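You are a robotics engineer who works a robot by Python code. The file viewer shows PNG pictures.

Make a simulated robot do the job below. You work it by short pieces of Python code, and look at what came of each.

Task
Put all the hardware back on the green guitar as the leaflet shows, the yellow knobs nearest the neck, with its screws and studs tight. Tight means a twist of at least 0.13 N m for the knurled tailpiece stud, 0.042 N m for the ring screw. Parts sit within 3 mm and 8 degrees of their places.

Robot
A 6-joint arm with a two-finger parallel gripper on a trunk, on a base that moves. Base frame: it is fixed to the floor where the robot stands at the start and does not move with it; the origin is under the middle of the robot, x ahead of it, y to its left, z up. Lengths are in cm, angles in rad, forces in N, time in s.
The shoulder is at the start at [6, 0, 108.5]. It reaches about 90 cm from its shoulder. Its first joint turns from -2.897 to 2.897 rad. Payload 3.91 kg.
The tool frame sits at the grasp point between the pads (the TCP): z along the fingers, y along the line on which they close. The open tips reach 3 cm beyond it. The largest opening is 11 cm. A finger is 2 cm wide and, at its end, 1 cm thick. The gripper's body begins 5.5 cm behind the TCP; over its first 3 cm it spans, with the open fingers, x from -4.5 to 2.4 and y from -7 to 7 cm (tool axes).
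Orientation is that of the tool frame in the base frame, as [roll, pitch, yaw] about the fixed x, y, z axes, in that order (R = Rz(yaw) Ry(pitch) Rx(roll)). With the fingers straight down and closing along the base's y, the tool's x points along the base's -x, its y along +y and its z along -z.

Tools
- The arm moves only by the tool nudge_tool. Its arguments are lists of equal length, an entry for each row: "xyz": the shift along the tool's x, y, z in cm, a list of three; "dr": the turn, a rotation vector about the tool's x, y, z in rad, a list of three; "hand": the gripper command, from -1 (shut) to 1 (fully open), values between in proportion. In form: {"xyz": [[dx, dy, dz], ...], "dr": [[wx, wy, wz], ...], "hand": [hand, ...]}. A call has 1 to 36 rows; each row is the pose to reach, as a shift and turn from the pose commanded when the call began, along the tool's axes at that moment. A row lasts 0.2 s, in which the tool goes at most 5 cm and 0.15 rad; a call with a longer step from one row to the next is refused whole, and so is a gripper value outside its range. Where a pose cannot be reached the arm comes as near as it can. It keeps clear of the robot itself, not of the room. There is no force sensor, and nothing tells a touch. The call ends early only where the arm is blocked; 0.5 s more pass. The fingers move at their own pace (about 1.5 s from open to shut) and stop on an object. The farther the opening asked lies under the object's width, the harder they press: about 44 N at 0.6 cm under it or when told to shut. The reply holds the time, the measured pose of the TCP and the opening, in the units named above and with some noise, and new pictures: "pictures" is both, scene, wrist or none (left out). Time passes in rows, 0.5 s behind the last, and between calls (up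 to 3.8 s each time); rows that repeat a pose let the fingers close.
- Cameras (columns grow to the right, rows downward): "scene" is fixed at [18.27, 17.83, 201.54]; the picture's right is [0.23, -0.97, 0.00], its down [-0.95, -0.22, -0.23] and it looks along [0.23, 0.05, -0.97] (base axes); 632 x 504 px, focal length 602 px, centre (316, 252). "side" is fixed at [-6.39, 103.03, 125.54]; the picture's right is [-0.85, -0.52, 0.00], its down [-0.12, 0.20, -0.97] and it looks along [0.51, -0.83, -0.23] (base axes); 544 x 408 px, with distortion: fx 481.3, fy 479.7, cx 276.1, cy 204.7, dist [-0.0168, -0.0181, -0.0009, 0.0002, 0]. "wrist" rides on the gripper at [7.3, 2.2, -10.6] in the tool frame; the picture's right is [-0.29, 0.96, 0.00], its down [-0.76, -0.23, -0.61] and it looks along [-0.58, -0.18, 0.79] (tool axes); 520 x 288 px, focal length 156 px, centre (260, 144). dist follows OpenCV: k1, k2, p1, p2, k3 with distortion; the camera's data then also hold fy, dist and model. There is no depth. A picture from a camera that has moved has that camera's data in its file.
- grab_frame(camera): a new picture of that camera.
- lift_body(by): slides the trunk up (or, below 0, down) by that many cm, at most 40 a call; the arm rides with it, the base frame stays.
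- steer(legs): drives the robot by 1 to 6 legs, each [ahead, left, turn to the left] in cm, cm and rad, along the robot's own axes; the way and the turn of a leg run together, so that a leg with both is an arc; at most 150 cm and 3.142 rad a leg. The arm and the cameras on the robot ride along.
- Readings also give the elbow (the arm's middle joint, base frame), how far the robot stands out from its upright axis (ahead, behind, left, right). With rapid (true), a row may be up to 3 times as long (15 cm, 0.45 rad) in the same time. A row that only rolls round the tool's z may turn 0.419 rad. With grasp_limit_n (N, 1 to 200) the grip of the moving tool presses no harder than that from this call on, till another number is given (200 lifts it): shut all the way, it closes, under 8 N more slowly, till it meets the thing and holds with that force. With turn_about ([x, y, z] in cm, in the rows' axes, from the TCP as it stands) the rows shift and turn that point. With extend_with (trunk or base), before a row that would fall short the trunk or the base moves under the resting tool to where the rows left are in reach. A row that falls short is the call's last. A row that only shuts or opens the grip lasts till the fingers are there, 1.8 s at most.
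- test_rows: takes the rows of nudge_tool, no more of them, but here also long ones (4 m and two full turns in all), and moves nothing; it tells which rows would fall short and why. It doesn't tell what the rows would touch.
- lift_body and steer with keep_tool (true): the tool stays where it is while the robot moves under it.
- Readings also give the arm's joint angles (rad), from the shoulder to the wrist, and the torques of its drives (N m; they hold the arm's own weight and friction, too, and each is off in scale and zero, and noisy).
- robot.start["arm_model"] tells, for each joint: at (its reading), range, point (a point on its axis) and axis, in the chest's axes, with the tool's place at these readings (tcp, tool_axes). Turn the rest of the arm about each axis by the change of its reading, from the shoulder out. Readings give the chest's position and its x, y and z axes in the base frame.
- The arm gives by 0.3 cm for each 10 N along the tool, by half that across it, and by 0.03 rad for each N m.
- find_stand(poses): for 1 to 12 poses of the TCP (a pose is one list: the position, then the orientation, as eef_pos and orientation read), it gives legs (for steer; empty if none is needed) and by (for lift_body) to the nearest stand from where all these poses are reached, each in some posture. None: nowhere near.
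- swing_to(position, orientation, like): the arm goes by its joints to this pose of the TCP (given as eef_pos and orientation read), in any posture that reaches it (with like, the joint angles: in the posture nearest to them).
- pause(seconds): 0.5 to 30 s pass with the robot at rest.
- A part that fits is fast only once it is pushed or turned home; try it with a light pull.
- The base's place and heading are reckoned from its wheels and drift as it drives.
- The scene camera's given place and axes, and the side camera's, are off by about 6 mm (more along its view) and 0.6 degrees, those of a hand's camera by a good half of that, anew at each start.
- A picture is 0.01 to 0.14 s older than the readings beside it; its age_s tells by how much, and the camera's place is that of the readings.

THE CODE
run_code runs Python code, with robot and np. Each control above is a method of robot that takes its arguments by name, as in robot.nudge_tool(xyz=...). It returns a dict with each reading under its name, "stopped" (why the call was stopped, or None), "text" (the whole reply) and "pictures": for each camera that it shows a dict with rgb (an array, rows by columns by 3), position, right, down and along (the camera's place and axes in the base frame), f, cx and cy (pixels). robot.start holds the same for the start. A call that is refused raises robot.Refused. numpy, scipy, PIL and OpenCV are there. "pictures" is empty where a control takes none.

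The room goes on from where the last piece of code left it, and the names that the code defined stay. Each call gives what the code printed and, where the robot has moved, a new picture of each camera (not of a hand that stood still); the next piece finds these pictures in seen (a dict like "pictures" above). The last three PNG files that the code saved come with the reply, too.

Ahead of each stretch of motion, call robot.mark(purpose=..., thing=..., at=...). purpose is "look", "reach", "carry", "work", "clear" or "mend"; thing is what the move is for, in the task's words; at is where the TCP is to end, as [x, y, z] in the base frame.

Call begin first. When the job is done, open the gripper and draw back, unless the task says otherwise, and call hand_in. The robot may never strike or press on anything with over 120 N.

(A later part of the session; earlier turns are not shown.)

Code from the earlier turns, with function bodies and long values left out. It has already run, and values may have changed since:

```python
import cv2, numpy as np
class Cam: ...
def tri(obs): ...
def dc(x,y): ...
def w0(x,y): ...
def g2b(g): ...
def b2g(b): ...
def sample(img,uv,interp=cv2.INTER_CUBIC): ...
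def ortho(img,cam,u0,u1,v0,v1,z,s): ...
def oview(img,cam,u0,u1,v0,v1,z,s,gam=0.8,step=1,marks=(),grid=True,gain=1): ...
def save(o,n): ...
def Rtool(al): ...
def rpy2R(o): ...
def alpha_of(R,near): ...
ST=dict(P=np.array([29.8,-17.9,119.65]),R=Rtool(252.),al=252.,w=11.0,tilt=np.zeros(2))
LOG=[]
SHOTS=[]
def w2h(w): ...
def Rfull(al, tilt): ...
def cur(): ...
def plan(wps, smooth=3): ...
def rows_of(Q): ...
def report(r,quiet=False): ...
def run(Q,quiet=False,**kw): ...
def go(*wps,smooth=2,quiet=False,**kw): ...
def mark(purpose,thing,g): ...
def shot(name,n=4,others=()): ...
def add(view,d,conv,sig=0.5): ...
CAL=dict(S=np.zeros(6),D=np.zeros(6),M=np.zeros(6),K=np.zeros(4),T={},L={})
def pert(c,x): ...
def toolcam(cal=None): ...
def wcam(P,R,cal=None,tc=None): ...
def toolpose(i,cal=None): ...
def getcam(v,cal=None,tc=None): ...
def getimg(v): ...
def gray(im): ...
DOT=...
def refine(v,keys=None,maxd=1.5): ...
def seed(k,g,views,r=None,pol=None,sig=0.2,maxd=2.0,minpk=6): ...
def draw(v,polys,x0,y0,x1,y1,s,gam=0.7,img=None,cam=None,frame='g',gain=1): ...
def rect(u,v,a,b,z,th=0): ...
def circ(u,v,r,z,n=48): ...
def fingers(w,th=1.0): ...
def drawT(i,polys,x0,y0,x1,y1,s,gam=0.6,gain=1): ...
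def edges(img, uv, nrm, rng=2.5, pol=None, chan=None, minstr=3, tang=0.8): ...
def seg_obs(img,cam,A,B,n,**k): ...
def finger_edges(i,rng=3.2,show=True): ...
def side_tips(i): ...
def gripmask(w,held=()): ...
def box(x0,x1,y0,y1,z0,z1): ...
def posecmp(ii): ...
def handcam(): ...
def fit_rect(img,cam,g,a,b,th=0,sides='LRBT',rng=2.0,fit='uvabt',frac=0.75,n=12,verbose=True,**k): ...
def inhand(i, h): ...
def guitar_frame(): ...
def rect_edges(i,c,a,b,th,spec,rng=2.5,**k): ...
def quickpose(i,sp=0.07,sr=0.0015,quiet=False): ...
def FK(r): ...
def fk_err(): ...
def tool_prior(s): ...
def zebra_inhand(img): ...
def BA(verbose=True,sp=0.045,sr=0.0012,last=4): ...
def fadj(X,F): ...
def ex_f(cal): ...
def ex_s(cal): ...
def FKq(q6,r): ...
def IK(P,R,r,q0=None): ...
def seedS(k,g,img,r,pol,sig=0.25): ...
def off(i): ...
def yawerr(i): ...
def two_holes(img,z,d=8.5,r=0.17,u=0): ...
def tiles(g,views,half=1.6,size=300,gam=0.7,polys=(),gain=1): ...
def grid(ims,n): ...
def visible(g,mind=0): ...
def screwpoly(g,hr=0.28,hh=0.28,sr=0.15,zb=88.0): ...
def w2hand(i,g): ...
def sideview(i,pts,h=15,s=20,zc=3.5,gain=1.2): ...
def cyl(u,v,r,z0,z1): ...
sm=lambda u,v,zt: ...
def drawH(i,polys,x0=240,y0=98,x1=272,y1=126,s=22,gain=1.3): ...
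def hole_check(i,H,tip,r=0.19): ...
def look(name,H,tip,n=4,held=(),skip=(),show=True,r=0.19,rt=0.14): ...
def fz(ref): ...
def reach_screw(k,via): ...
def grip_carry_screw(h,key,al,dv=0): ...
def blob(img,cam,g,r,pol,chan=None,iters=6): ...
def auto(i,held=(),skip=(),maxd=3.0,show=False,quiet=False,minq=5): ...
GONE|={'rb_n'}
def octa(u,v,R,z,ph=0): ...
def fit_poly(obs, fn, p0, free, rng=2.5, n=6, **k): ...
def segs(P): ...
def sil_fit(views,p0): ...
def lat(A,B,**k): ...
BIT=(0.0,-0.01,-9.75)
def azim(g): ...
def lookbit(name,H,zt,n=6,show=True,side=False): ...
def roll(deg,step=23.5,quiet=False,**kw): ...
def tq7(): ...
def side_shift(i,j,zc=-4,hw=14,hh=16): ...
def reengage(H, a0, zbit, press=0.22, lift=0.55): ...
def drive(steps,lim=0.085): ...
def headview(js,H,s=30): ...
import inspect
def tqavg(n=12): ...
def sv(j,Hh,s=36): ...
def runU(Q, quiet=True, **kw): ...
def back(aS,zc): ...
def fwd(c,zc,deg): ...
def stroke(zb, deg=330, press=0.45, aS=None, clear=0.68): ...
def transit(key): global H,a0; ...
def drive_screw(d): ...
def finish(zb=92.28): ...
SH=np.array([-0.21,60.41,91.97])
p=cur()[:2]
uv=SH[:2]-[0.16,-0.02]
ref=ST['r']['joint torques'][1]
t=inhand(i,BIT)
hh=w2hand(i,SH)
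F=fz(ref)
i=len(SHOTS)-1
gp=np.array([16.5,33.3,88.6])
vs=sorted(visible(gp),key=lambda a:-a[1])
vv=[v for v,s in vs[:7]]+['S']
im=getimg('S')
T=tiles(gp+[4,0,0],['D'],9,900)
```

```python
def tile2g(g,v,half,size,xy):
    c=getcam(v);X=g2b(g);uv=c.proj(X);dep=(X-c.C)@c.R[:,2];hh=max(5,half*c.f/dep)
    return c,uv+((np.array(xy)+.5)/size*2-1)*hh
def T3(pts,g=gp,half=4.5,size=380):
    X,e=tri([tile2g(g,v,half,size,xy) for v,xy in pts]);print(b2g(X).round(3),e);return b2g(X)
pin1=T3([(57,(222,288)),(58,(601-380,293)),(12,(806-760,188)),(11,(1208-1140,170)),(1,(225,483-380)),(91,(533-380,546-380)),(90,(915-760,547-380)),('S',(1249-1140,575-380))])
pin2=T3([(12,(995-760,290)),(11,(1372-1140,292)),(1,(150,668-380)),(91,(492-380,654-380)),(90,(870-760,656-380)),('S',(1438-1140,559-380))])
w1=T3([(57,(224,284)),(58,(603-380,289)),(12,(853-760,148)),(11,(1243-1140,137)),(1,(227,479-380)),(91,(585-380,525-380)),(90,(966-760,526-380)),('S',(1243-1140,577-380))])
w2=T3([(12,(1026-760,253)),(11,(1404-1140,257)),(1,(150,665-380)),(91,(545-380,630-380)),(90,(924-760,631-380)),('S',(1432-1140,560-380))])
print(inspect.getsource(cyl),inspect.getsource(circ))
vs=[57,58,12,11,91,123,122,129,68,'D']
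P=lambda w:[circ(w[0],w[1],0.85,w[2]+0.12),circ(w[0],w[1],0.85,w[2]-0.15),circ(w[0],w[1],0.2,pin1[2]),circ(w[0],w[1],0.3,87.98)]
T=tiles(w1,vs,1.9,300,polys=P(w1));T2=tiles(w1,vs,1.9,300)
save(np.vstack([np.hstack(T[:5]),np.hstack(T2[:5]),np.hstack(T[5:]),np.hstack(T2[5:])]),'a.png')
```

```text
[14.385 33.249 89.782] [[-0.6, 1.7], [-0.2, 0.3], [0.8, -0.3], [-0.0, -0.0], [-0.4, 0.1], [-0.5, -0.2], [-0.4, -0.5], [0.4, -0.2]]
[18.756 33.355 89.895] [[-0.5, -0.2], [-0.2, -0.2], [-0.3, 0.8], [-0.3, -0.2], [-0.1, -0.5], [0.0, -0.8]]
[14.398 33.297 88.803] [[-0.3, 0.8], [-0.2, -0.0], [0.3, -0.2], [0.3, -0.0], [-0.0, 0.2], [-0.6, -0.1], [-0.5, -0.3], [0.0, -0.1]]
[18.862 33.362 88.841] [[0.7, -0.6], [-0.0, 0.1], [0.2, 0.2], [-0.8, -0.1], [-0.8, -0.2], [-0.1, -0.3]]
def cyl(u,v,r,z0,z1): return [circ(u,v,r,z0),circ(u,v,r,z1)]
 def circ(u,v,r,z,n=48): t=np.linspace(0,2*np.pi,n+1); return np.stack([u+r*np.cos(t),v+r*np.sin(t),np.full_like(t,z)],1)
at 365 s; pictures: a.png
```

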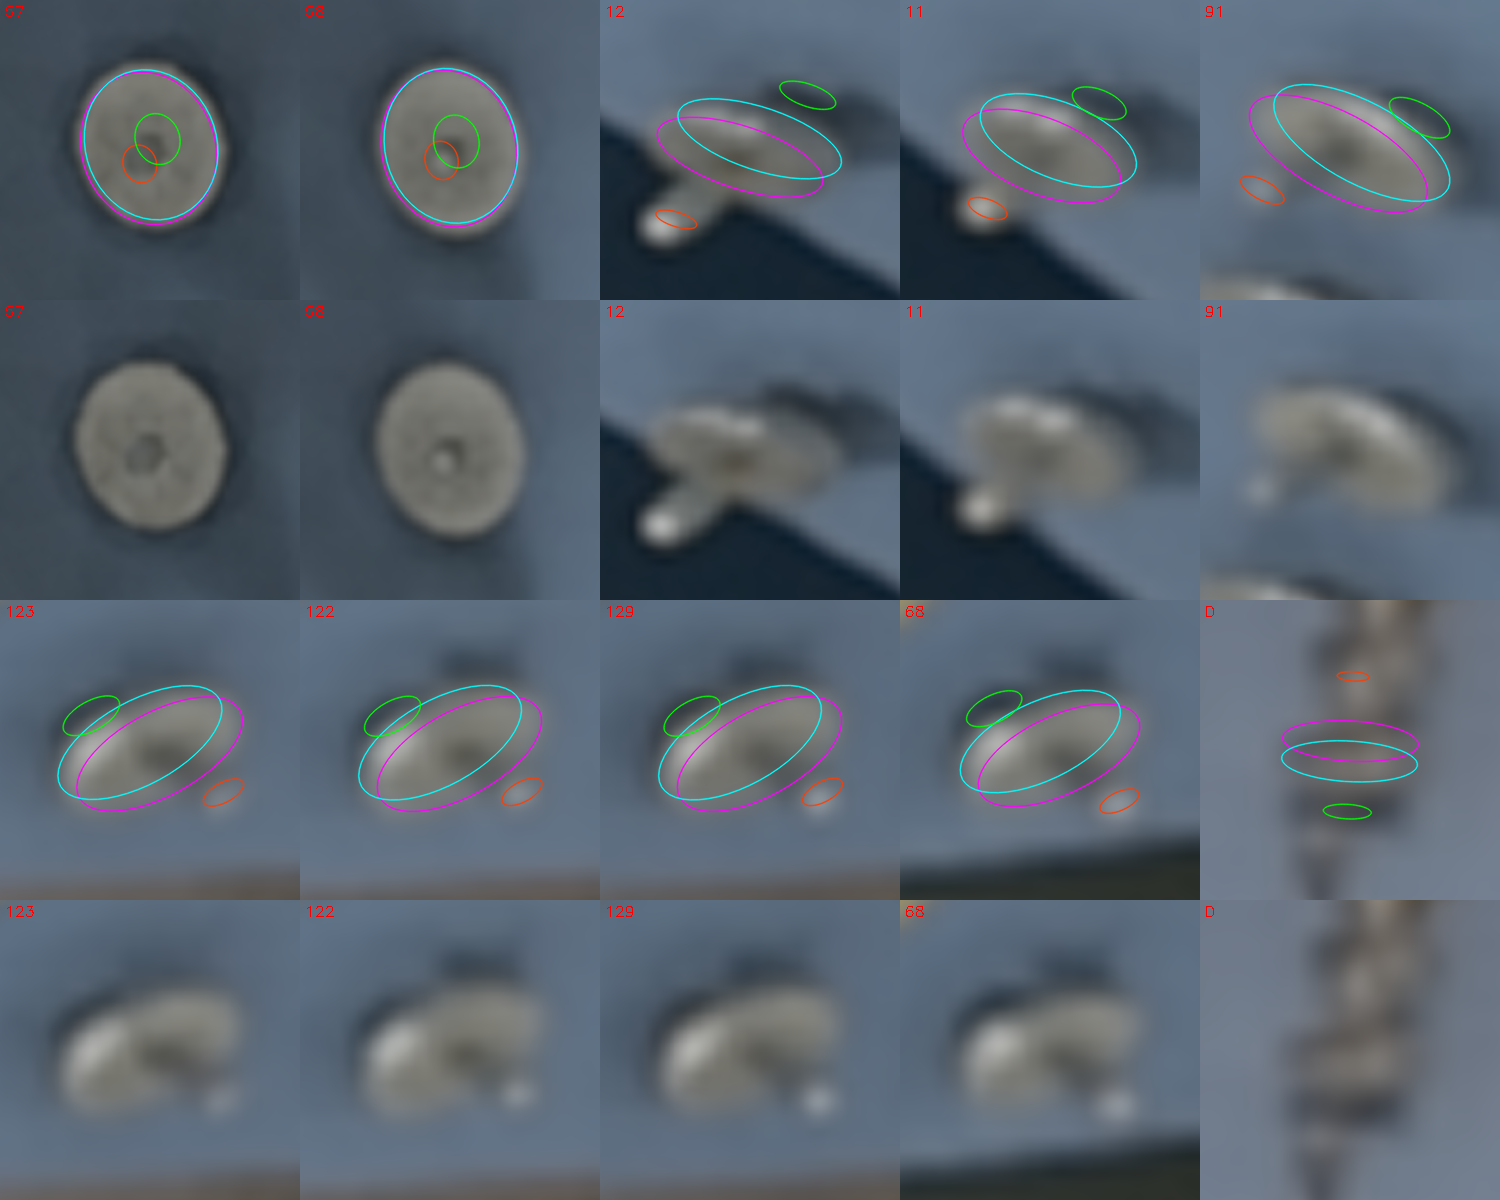

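```python
def circfit(img,cam,g,r,pol=-1,chan=None,hw=0.25,arc=None,fixr=False,mask=None,n=72,it=3):
    # circle (horizontal, centre g) fitted to radial edges; pol=-1: darker outside
    im=gray(img) if chan is None else img@np.array(chan,np.float32);g=np.array(g,float)
    th=np.radians(np.linspace(*arc,n)) if arc else np.linspace(0,2*np.pi,n,endpoint=False);D=np.stack([np.cos(th),np.sin(th),0*th],1)
    for _ in range(it):
        t=np.linspace(-hw,hw,41);uv=cam.proj(g2b((g+D[:,None]*(r+t)[None,:,None]).reshape(-1,3))).reshape(n,41,2)
        pr=sample(im,uv);gr=np.gradient(pr,axis=1)*pol;w=np.clip(gr-0.5*gr.max(1,keepdims=True),0,None)
        e=(w*t).sum(1)/(w.sum(1)+1e-9);st=gr.max(1);ok=(st>0.25*np.median(st))&(st>0)
        if mask is not None: q=uv[:,20].astype(int);ok&=mask[np.clip(q[:,1],0,287),np.clip(q[:,0],0,519)]==0
        A=np.c_[D[:,:2],np.ones(n)][:,:2 if fixr else 3];W=ok*1.
        for k in range(5):
            x=np.linalg.lstsq(A*W[:,None],e*W,rcond=None)[0];res=e-A@x;sg=1.5*np.median(abs(res[ok]))+.003;W=ok/np.sqrt(1+(res/sg)**2)
        g[:2]+=x[:2];r+=0 if fixr else x[2]
    circfit.sg=sg
    return g,r
for v in (57,58,1,'S'): print(v,circfit(getimg(v),getcam(v),[14.4,33.3,88.9],0.9),circfit.sg)
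for v in (1,'S'): print(v,circfit(getimg(v),getcam(v),[18.85,33.35,88.9],0.9),circfit.sg)
PO=[np.array([14.40,33.30,88.9]),np.array([18.85,33.36,88.9])]
print(azim(PO[0]),azim(PO[1]),azim([-30.4,51.5,0]),azim([-30.4,44,0]))
mark('clear','screwdriver',[-0.35,60.4,104.5])
go(dict(w=4.0),dict(n=1),dict(z=104.2,step=3.2),smooth=1,quiet=True)
mark('reach','bridge post',PO[0]+[0,0,2.7])
go(dict(p=(2,56,105),al=304),dict(p=(11.5,39,98.5),al=352,w=3.2),dict(p=(14.28,33.35,94.5),al=360,n=2),dict(z=93.4,n=1))
s=shot('p1a',6,('side','scene'));i=len(SHOTS)-1;auto(i);quickpose(i)
```

```text
57 (array([14.4076, 33.2662, 88.9   ]), np.float64(0.9090474104288674)) 0.010805402963819252
58 (array([14.3716, 33.2789, 88.9   ]), np.float64(0.9072211580321158)) 0.010349732246268645
1 (array([14.3786, 33.2807, 88.9   ]), np.float64(0.880567137313726)) 0.02258713890252262
S (array([14.3562, 33.2615, 88.9   ]), np.float64(0.8599789149356751)) 0.03412676508945168
1 (array([18.8582, 33.301 , 88.9   ]), np.float64(0.8763252901787958)) 0.03230935155759693
S (array([18.8669, 33.2788, 88.9   ]), np.float64(0.8620939658593596)) 0.027856525352871152
-6.4496762056072185 -13.57482077522222 53.15839695789943 58.106867404827135
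t370.2 g [14.36 33.16 93.47] err [ 0.08 -0.19  0.07] rot [ 4. -2. -3.] al 360.0 w 3.23 tq [0.6, -10.0, -0.39, -3.55, 0.07, -0.04, 0.05] ch 108.39 
shot 136 d5 d6
quickpose [-0.0033  0.0112  0.0401  0.     -0.0003  0.0002] res/sig [0.3, 0.3, -0.2, -0.1]
at 370 s; pictures: scene, wrist, side
```

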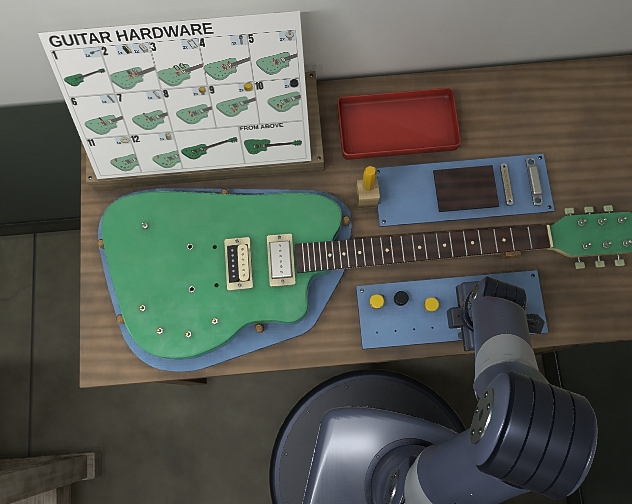

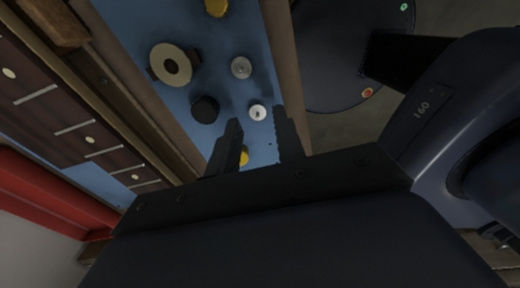

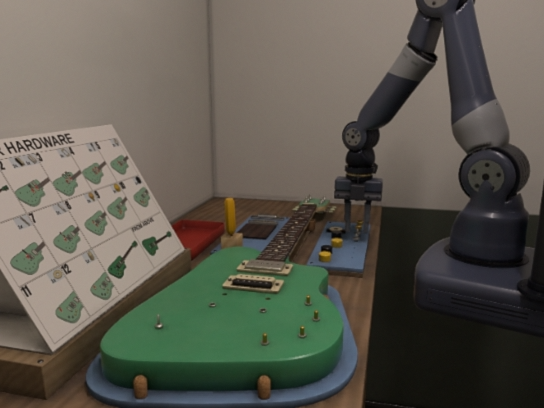

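```python
def tcp(i): return b2g(toolpose(i)[0])
g,r=circfit(getimg(i),getcam(i),[14.39,33.28,88.85],0.9);print(g,r,circfit.sg,'tips',inhand(i,[0,0,-3]).round(3),'off',off(i).round(2))
g2,r2=circfit(getimg(i),getcam(i),[18.86,33.29,88.85],0.9);print(g2,r2,circfit.sg)
P=lambda w:[circ(w[0],w[1],0.9,88.95),circ(w[0],w[1],0.9,88.65),circ(w[0],w[1],0.2,89.95),circ(w[0],w[1],0.3,87.98)]
save(np.vstack([np.hstack(tiles(w,[i],1.9,450,polys=P(w))+tiles(w,[i],1.9,450)) for w in (g,g2)]),'a.png')
print({k:v.round(2).tolist() for k,v in CAL['L'].items() if v[1]<42 and v[0]>-5},DOT.keys(),GONE)
```

```text
[14.4084 33.2933 88.85  ] 0.901542731445748 0.014541489773881804 tips [14.416 33.312 90.436] off [ 0.13 -0.05  0.04]
[18.9072 33.3157 88.85  ] 0.9008648388967574 0.013930794798305415
{'m1': [-3.16, 41.35, 87.99], 'm2': [29.87, 41.53, 87.93], 'stud1': [23.36, 33.29, 89.25], 'stud2': [27.89, 33.35, 89.22], 'wash': [20.88, 39.01, 88.9], 'y1': [-0.67, 38.91, 89.28], 'y2': [9.51, 37.46, 89.35]} dict_keys(['d0', 'd1', 'd2', 'd3', 'd4', 'd5', 'd6', 'd7', 'sh_nf', 'sh_nn', 'sh_bf', 'sh_bn', 'bh_f', 'bh_n', 'cp0', 'zb0', 'zc0', 'cp1', 'zb1', 'zc1', 'cp2', 'zb2', 'zc2', 'cp3', 'zb3', 'zc3', 'cp4', 'zb4', 'zc4', 'cp5', 'zb5', 'zc5', 'r1n', 'r1f', 'r2n', 'r2f', 'th_f', 'th_n', 'np0', 'np1', 'np2', 'np3', 'np4', 'np5', 'qb0', 'qc0', 'qb1', 'qc1', 'qb2', 'qc2', 'qb3', 'qc3', 'qb4', 'qc4', 'qb5', 'qc5', 'wb0', 'wb1', 'wb2', 'wb3', 'wb4', 'wb5', 'rb_f', 'rb_n']) {'qb1', 'sh_nn', 'sh_bf', 'qb2', 'r2f', 'qc2', 'cp0', 'cp4', 'zb3', 'rb_n', 'zb5', 'zb2', 'r2n', 'sh_nf', 'zc2', 'cp3', 'rb_f', 'r1n', 'zb1', 'qc3', 'qb5', 'qc5', 'qb4', 'sh_bn', 'zb4', 'cp2', 'zb0', 'zc3', 'zc4', 'qb0', 'qb3', 'cp5', 'qc1', 'qc0', 'qc4', 'zc1', 'zc0', 'zc5', 'r1f', 'cp1'}
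at 370 s; pictures: a.png
```

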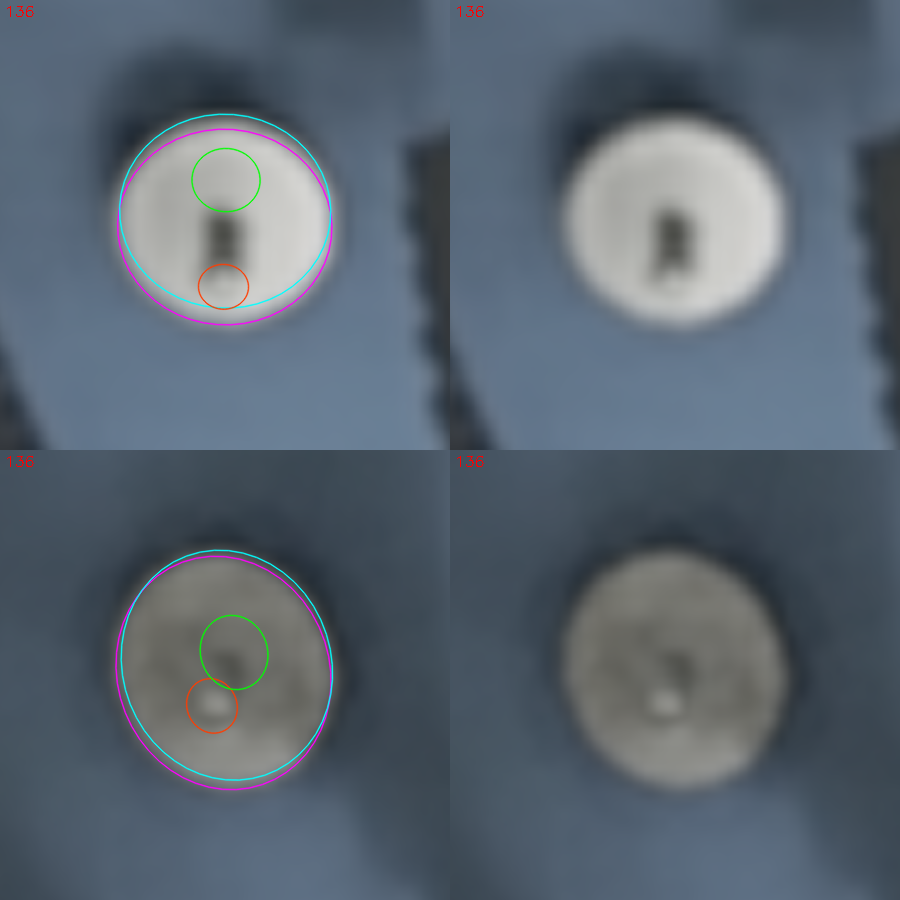

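```python
go(dict(z=91.5,w=2.5,step=0.7),quiet=True)
go(dict(w=0),smooth=1,grasp_limit_n=30)
s=shot('p1b',6,('side',));ib=len(SHOTS)-1;auto(ib);quickpose(ib,quiet=True);print(off(ib).round(2))
mark('carry','bridge post',[-30.39,51.46,94.8])
go(dict(d=(0,0,0.6),step=0.3),dict(d=(0,0,3.4),step=1.2))
s=shot('p1c',16,('side',));i=len(SHOTS)-1;auto(i);quickpose(i,quiet=True);print(off(i).round(2))
for j in (ib,i):
    g,r=circfit(getimg(j),handcam(),[0,0,-2.7],0.9,hw=0.2);print(g,r,circfit.sg)
PH=[circ(g[0],g[1],0.9,-2.6),circ(g[0],g[1],0.9,-2.9),circ(g[0],g[1],0.2,-1.6),circ(g[0],g[1],0.3,-4.5)]
t=inhand(i,[0,0,-3])
save(np.hstack([drawH(ib,PH,240,94,276,130,13,gain=1),drawH(i,PH,240,94,276,130,13,gain=1),drawH(i,[],240,94,276,130,13,gain=1)]),'a.png')
uv=getcam('D').proj(g2b(t)).astype(int)
save(draw('D',[[t+[0,1.8,z],t+[0,2.4,z]] for z in (0,-1,-2)],uv[0]-14,uv[1]-10,uv[0]+14,uv[1]+18,28,img=s['side'],gain=1.3),'b.png')
```

```text
t372.4 g [14.34 33.25 91.65] err [ 0.06 -0.1   0.15] rot [ 2. -2. -3.] al 360.0 w 1.66 tq [0.7, -10.53, -0.44, -3.25, -0.02, 0.07, 0.06] ch 108.39 
shot 137 d5 d6
[ 0.08 -0.05  0.12]
t373.9 g [14.46 33.24 95.72] err [ 0.18 -0.11  0.22] rot [ 2. -3. -3.] al 360.0 w 1.66 tq [0.72, -9.03, -0.43, -4.12, 0.07, 0.08, 0.03] ch 108.39 
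shot 138 d5 d6 d7
[ 0.09 -0.07  0.14]
[-0.0854 -0.0287 -2.7   ] 0.8895254168730484 0.04144904028227023
[-0.0677 -0.0444 -2.7   ] 0.8659929772174374 0.04575732434305768
at 374 s; pictures: scene, wrist, side, a.png, b.png
```

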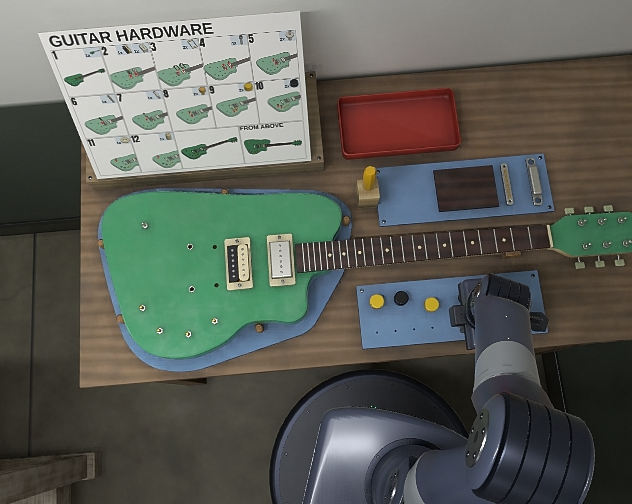

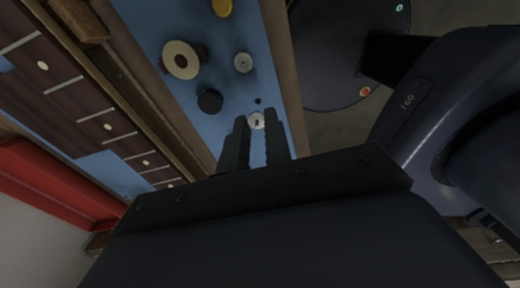

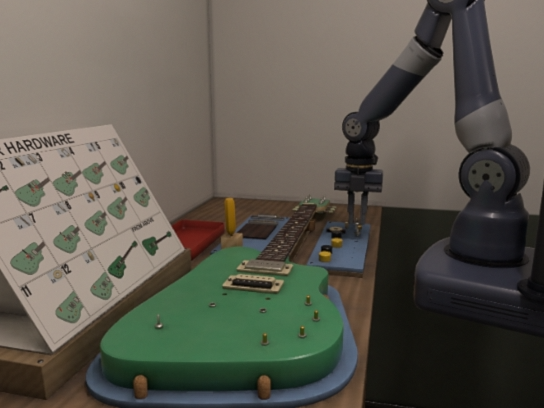

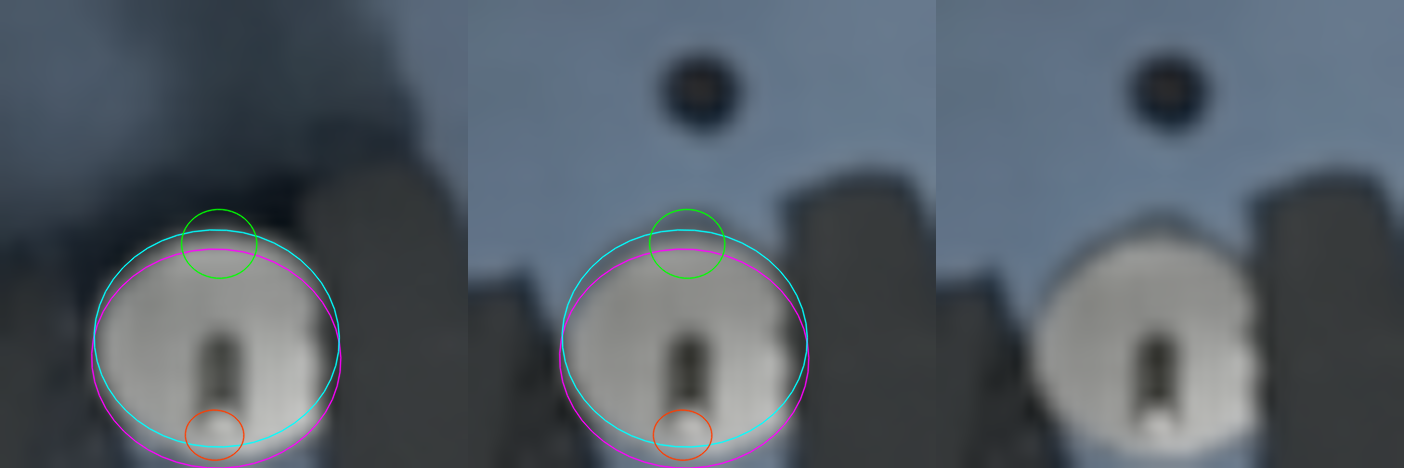

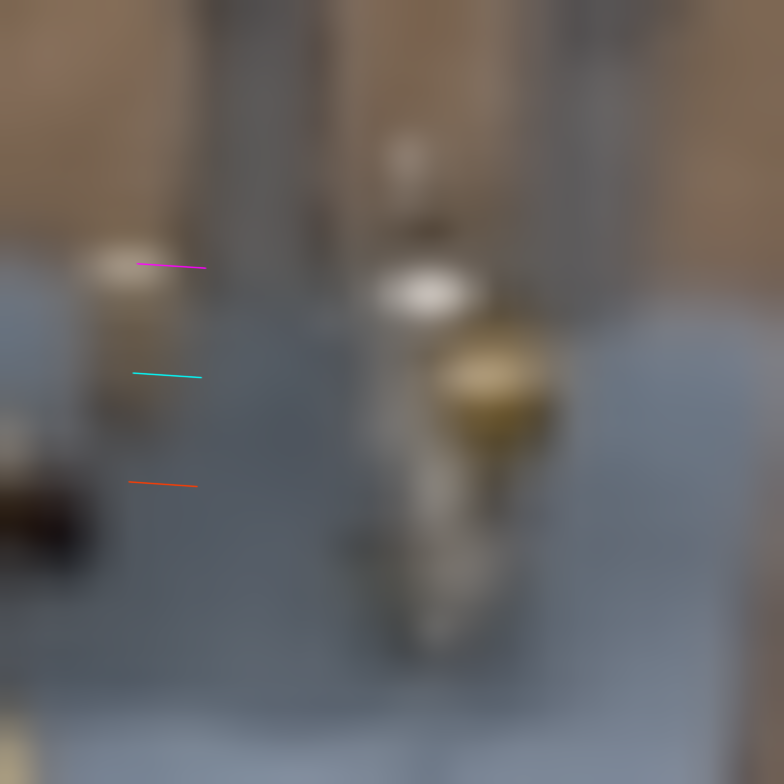

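```python
TIP=np.array([-0.07,0.02,-4.4])
def cmd_for(target,tip,al,offs):
    return np.array(target)-b2g(Rfull(al,np.zeros(2))@np.array([-tip[0],tip[1],-tip[2]]))-np.array(offs)
H=np.r_[CAL['L']['bh_f'][:2],91.6];print(H)
q=cmd_for(H+[0,0,0.4],TIP,360,[0.09,-0.08,0.08]);print(q)
go(dict(p=(11,35,99)),dict(p=(-26,50,99.5)),dict(p=q+[0,0,1.3],n=2),dict(p=q,n=2))
ref=ST['r']['joint torques'][1]
def look2(name,H,tip,r,rt,held=(),skip=(),n=6,win=(240,94,276,130),sc=13,extra=(),side=False,gain=1.0):
    s=shot(name,n,('side',) if side else ());i=len(SHOTS)-1
    auto(i,held,skip=skip);quickpose(i,quiet=True);t=inhand(i,tip);d=np.array(H)-t
    print('off',off(i).round(2),'tip',t.round(3),'to go',d.round(3),'F %.1f'%fz(ref))
    hh=w2hand(i,H);ims=[drawH(i,[circ(hh[0],hh[1],r,hh[2]),circ(*tip[:2],rt,tip[2])]+list(extra),*win,sc,gain=gain),drawH(i,[],*win,sc,gain=gain)]
    if side:
        uv=getcam('D').proj(g2b(H)).astype(int);h=ims[0].shape[0];s_=h//26
        im=draw('D',[circ(H[0],H[1],r,H[2]),circ(t[0],t[1],rt,t[2])],uv[0]-13,uv[1]-19,uv[0]+13,uv[1]+7,s_,img=s['side'],gain=1.3);ims.append(cv2.resize(im,(h,h)))
    save(np.hstack(ims),'a.png');return i,d
i,d=look2('p1d',H,TIP,0.38,0.33,skip=('bh_f',),side=True)
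```

```text
[-30.3899  51.462   91.6   ]
[-30.5499  51.562   96.32  ]
t378.3 g [-30.57  51.47  96.36] err [-0.02 -0.1   0.04] rot [ 2. -3. -3.] al 360.0 w 1.66 tq [0.6, -19.92, -0.45, -6.22, 0.01, 0.02, 0.06] ch 108.50 
shot 139 bh_n th_n wb0 wb1 wb2 wb3 wb4 wb5
off [-0.01 -0.03 -0.02] tip [-30.479  51.522  91.898] to go [ 0.089 -0.06  -0.298] F 0.0
at 378 s; pictures: scene, wrist, side, a.png
```

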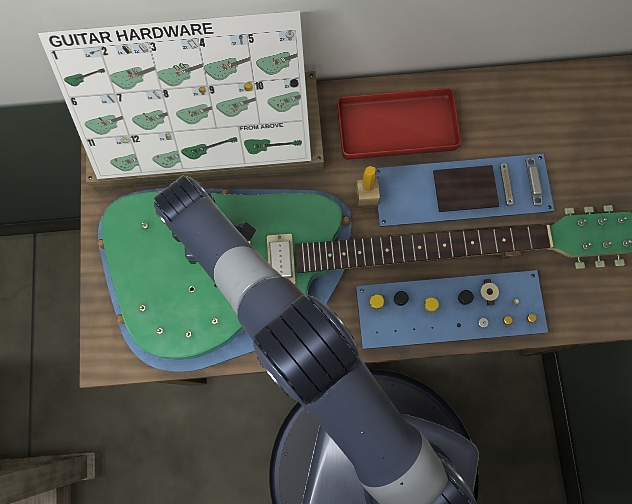

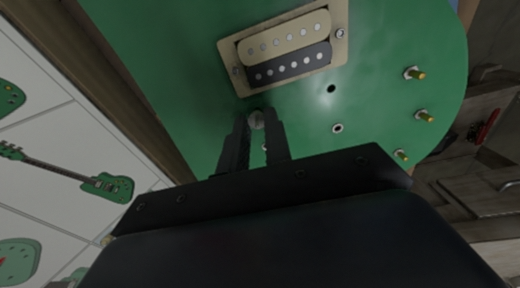

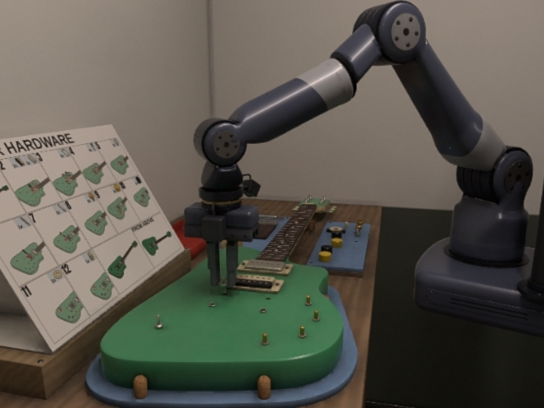

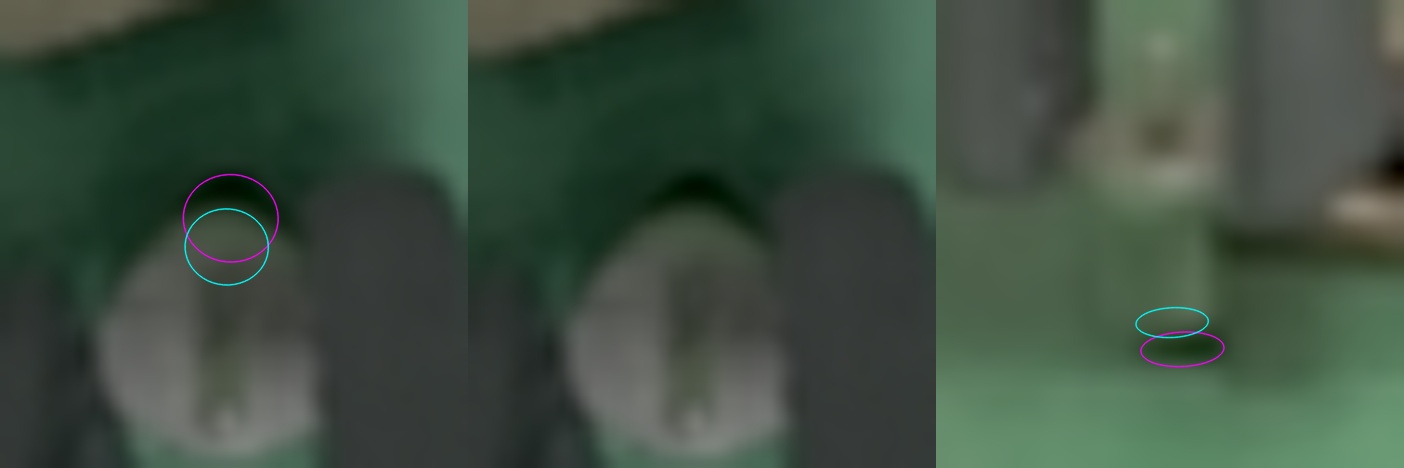

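```python
go(dict(d=(0.06,-0.045,-0.12)),smooth=1)
i,d=look2('p1e',H,TIP,0.38,0.33,skip=('bh_f',),side=True)
```

```text
t378.7 g [-30.3   51.34  96.18] err [ 0.19 -0.18 -0.02] rot [ 2. -3. -3.] al 360.0 w 1.66 tq [1.18, -20.6, -0.46, -5.81, 0.12, 0.01, -0.03] ch 108.50 
shot 140 bh_n th_n wb0 wb1 wb2 wb3 wb4 wb5
off [ 0.02 -0.03 -0.03] tip [-30.387  51.472  91.774] to go [-0.002 -0.01  -0.174] F -1.2
at 379 s; pictures: scene, wrist, side, a.png
```

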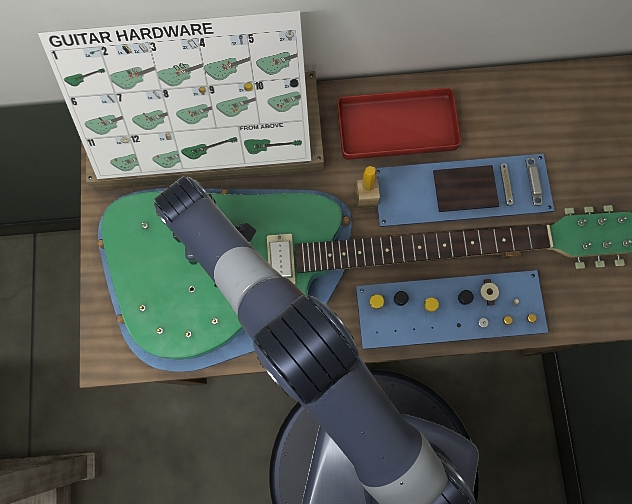

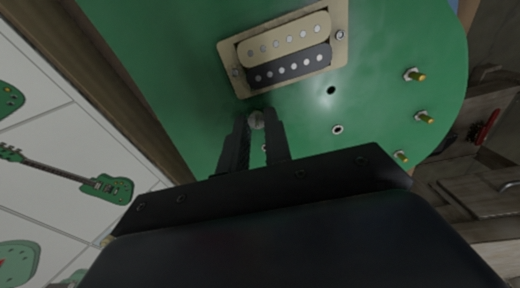

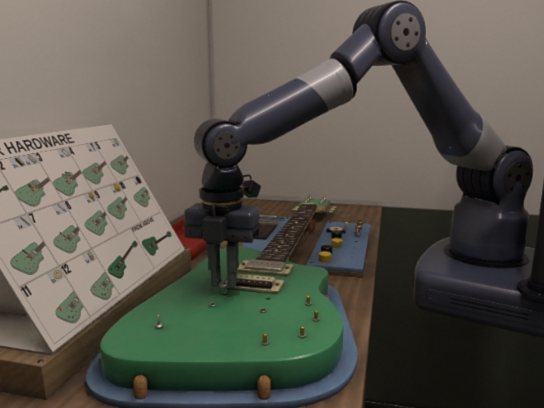

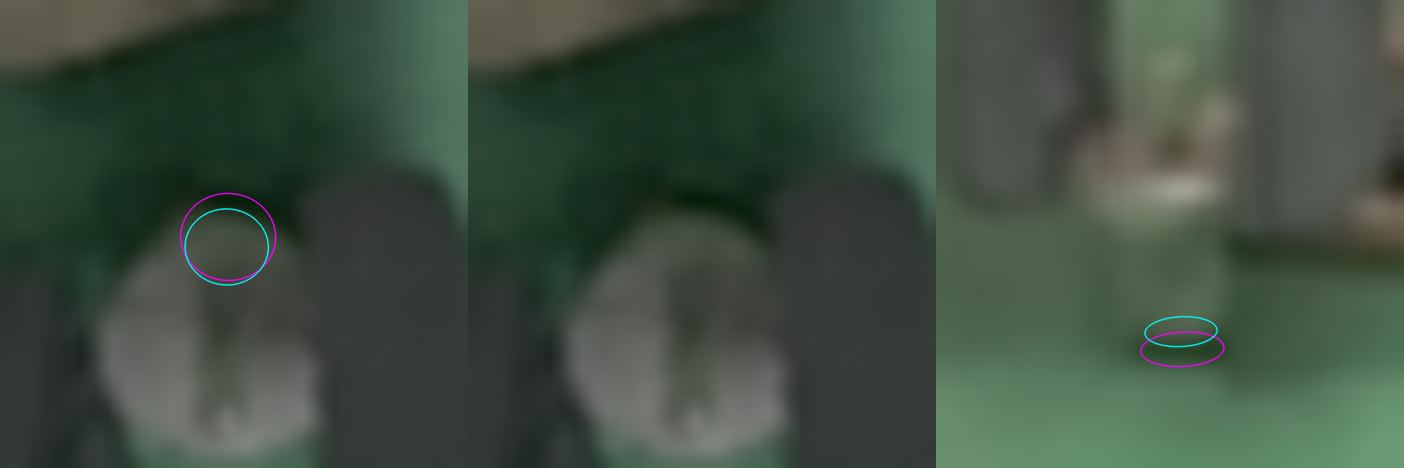

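```python
def down(steps,Fmax=6,step=0.2):
    for s_ in steps:
        go(dict(d=(0,0,-s_),step=step),smooth=1,quiet=True);l=LOG[-1];F=fz(ref)
        print('cmd z %.2f'%l['cmd'][2],'err',l['e'].round(2),'rot',(l['er']*1000).round(0),'F %.1f'%F,'w',ST['r']['grip_width'],'tq7',tq7())
        if F>Fmax: return False
    return True
ok=down([0.4,0.45])
i,d=look2('p1f',H,TIP,0.38,0.33,skip=('bh_f',),side=True)
```

```text
cmd z 95.80 err [-0.02 -0.05  0.09] rot [ 2. -3. -3.] F -0.3 w 1.66 tq7 0.0
cmd z 95.35 err [ 0.05 -0.22  0.18] rot [ 2. -3. -3.] F -1.2 w 1.66 tq7 -0.03
shot 141 bh_n th_n wb0 wb1 wb2 wb3 wb4 wb5
off [-0.   -0.08  0.07] tip [-30.412  51.421  91.015] to go [0.022 0.041 0.585] F -1.2
at 380 s; pictures: scene, wrist, side, a.png
```

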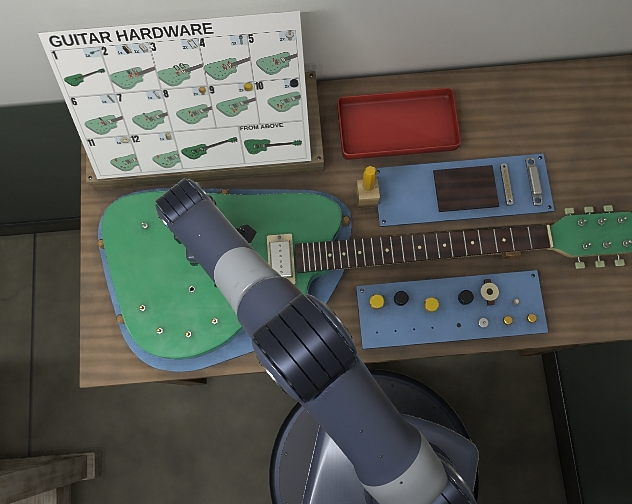

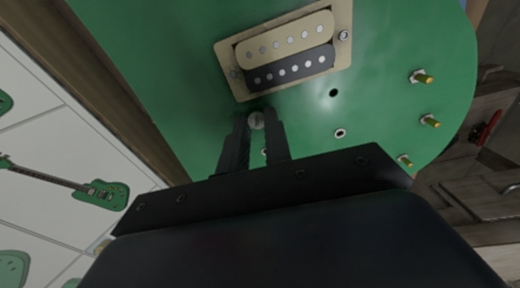

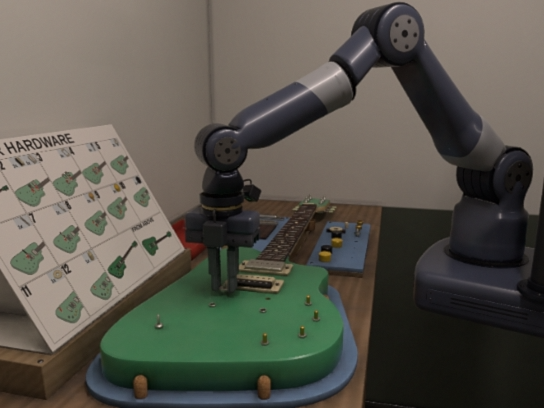

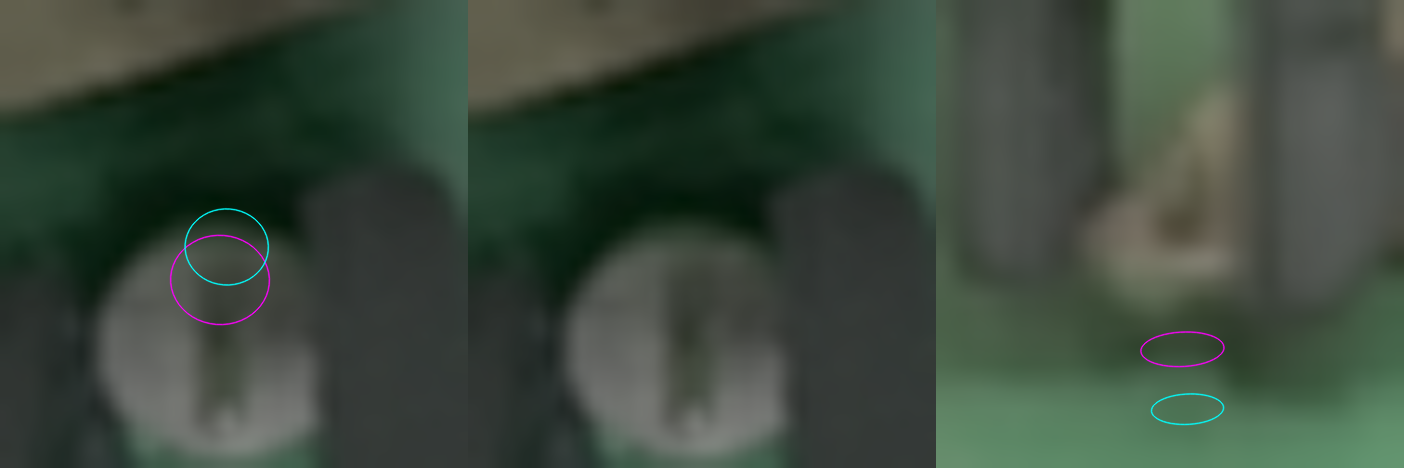

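```python
ok=down([0.3,0.3,0.25,0.25],Fmax=5)
i,d=look2('p1g',H,TIP,0.38,0.33,skip=('bh_f',),side=True);print('fingertips',inhand(i,[0,0,-3]).round(2))
```

```text
cmd z 95.05 err [ 0.11 -0.21  0.1 ] rot [ 2. -3. -3.] F 0.7 w 1.66 tq7 -0.03
cmd z 94.75 err [ 0.13 -0.09  0.08] rot [ 4. -2. -3.] F 2.5 w 1.66 tq7 0.02
cmd z 94.50 err [ 0.13 -0.09  0.33] rot [ 4. -2. -3.] F 7.4 w 1.66 tq7 0.06
shot 142 bh_n wb0 wb1 wb2 wb3 wb4 wb5
off [ 0.04 -0.09  0.34] tip [-30.375  51.415  90.438] to go [-0.015  0.047  1.162] F 7.4
fingertips [-30.45  51.43  91.84]
at 382 s; pictures: scene, wrist, side, a.png
```

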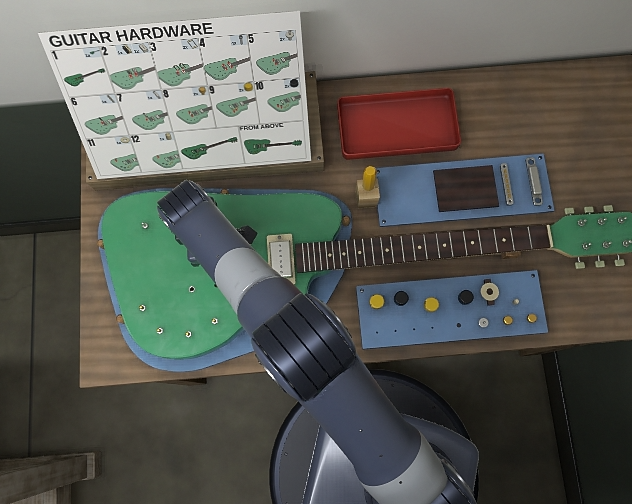

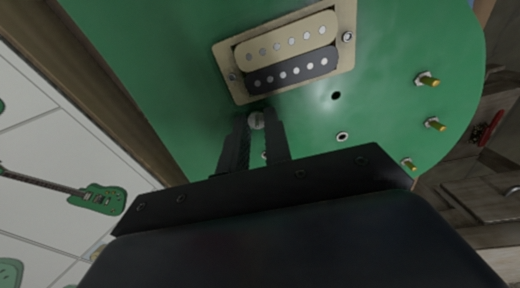

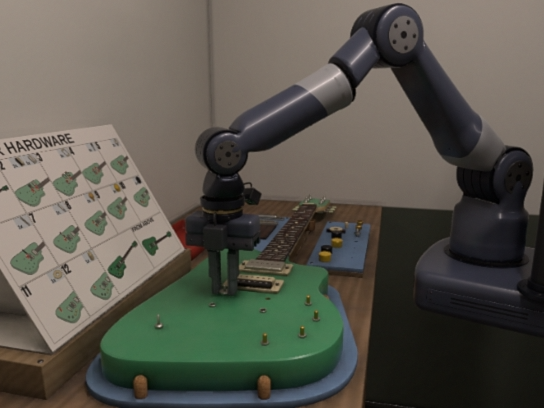

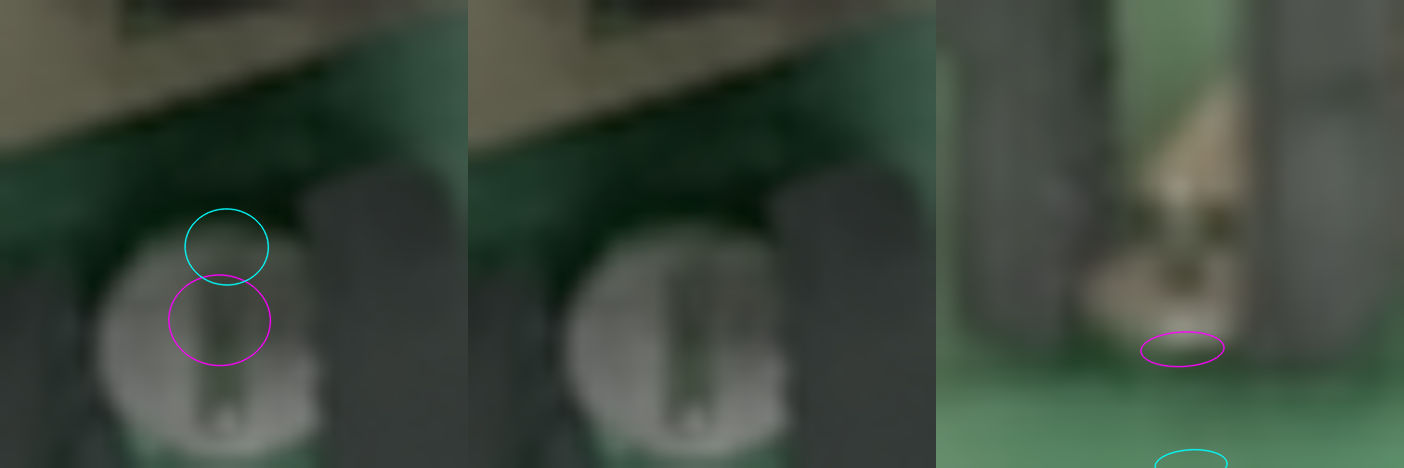

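```python
ok=down([0.3,0.3],Fmax=25,step=0.15)
i,d=look2('p1h',H,TIP,0.38,0.33,skip=('bh_f',),side=True);print('fingertips',inhand(i,[0,0,-3]).round(2))
```

```text
cmd z 94.20 err [ 0.12 -0.1   0.62] rot [ 5. -2. -3.] F 12.9 w 1.66 tq7 -0.02
cmd z 93.90 err [ 0.17 -0.02  0.79] rot [ 4. -2. -3.] F 14.0 w 1.66 tq7 -0.05
shot 143 bh_n wb0 wb1 wb2 wb3 wb4 wb5
off [ 0.01 -0.09  0.67] tip [-30.396  51.42   90.169] to go [0.006 0.042 1.431] F 14.0
fingertips [-30.47  51.43  91.57]
at 384 s; pictures: scene, wrist, side, a.png
```

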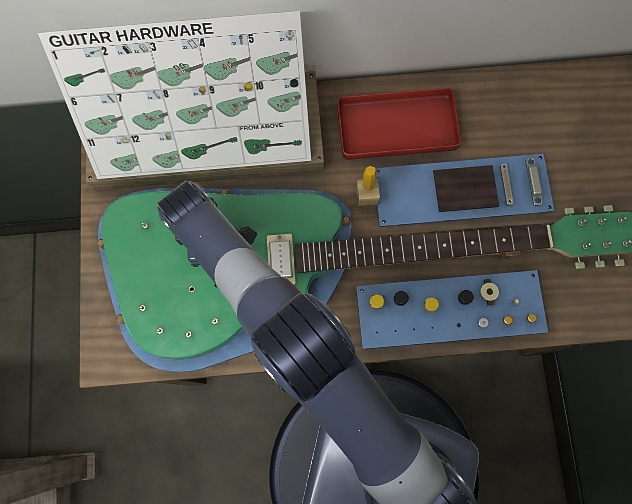

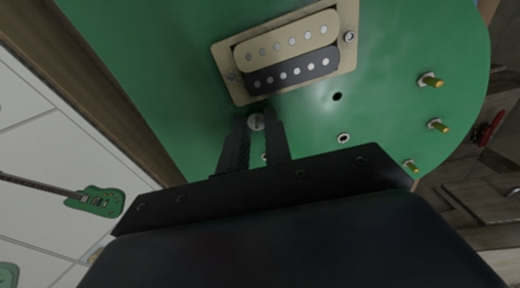

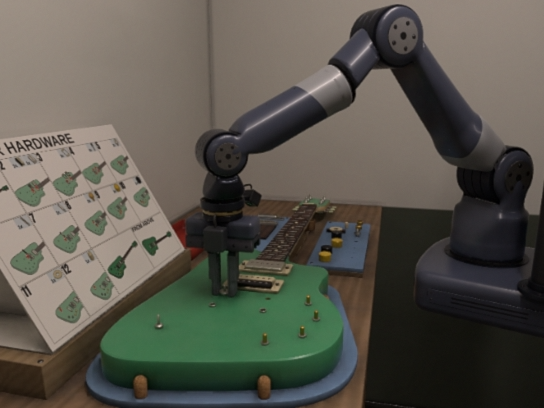

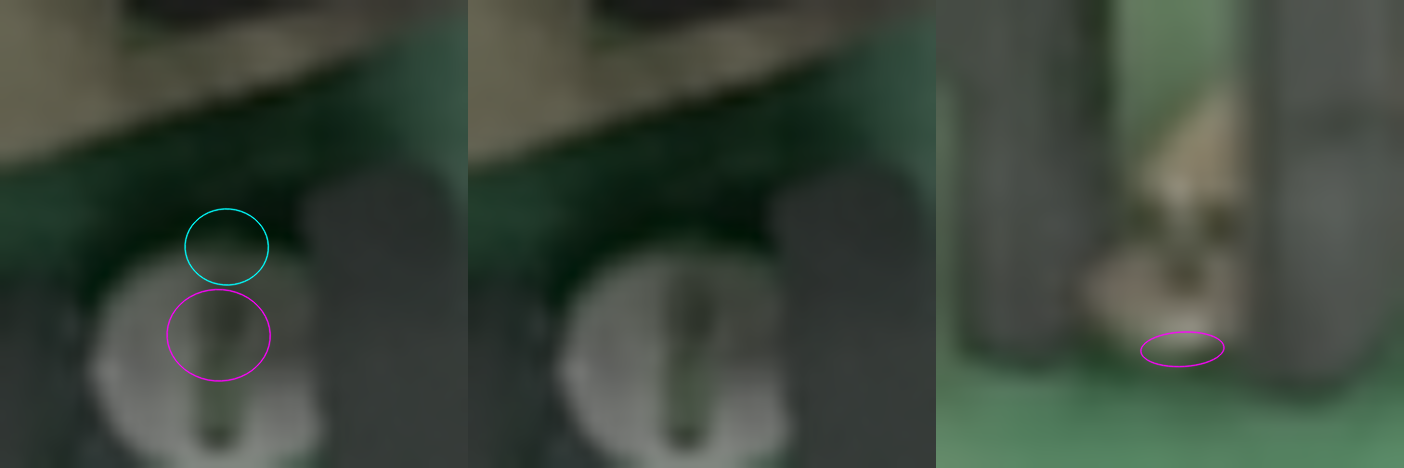

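```python
mark('work','bridge post',[H[0],H[1],94.8])
go(dict(z=94.78,step=0.3),smooth=1);print('F %.1f'%fz(ref))
i2,d=look2('p1i',H,TIP,0.38,0.33,skip=('bh_f',),side=True);print('fingertips',inhand(i2,[0,0,-3]).round(2))
uv=getcam('D').proj(g2b(H)).astype(int)
save(np.hstack([draw('D',[],uv[0]-10,uv[1]-15,uv[0]+10,uv[1]+5,22,img=SHOTS[j]['side'],gain=1.3) for j in (i-1,i,i2)]),'b.png')
```

```text
t384.8 g [-30.36  51.39  94.78] err [ 0.13 -0.13  0.  ] rot [ 2. -2. -3.] al 360.0 w 1.66 tq [0.7, -19.89, -0.37, -5.51, -0.09, 0.63, 0.06] ch 108.46 
F 0.1
shot 144 bh_n th_n wb0 wb1 wb2 wb3 wb4 wb5
off [ 0.04 -0.07 -0.02] tip [-30.377  51.436  90.362] to go [-0.013  0.026  1.238] F 0.1
fingertips [-30.45  51.45  91.76]
at 385 s; pictures: scene, wrist, side, a.png, b.png
```

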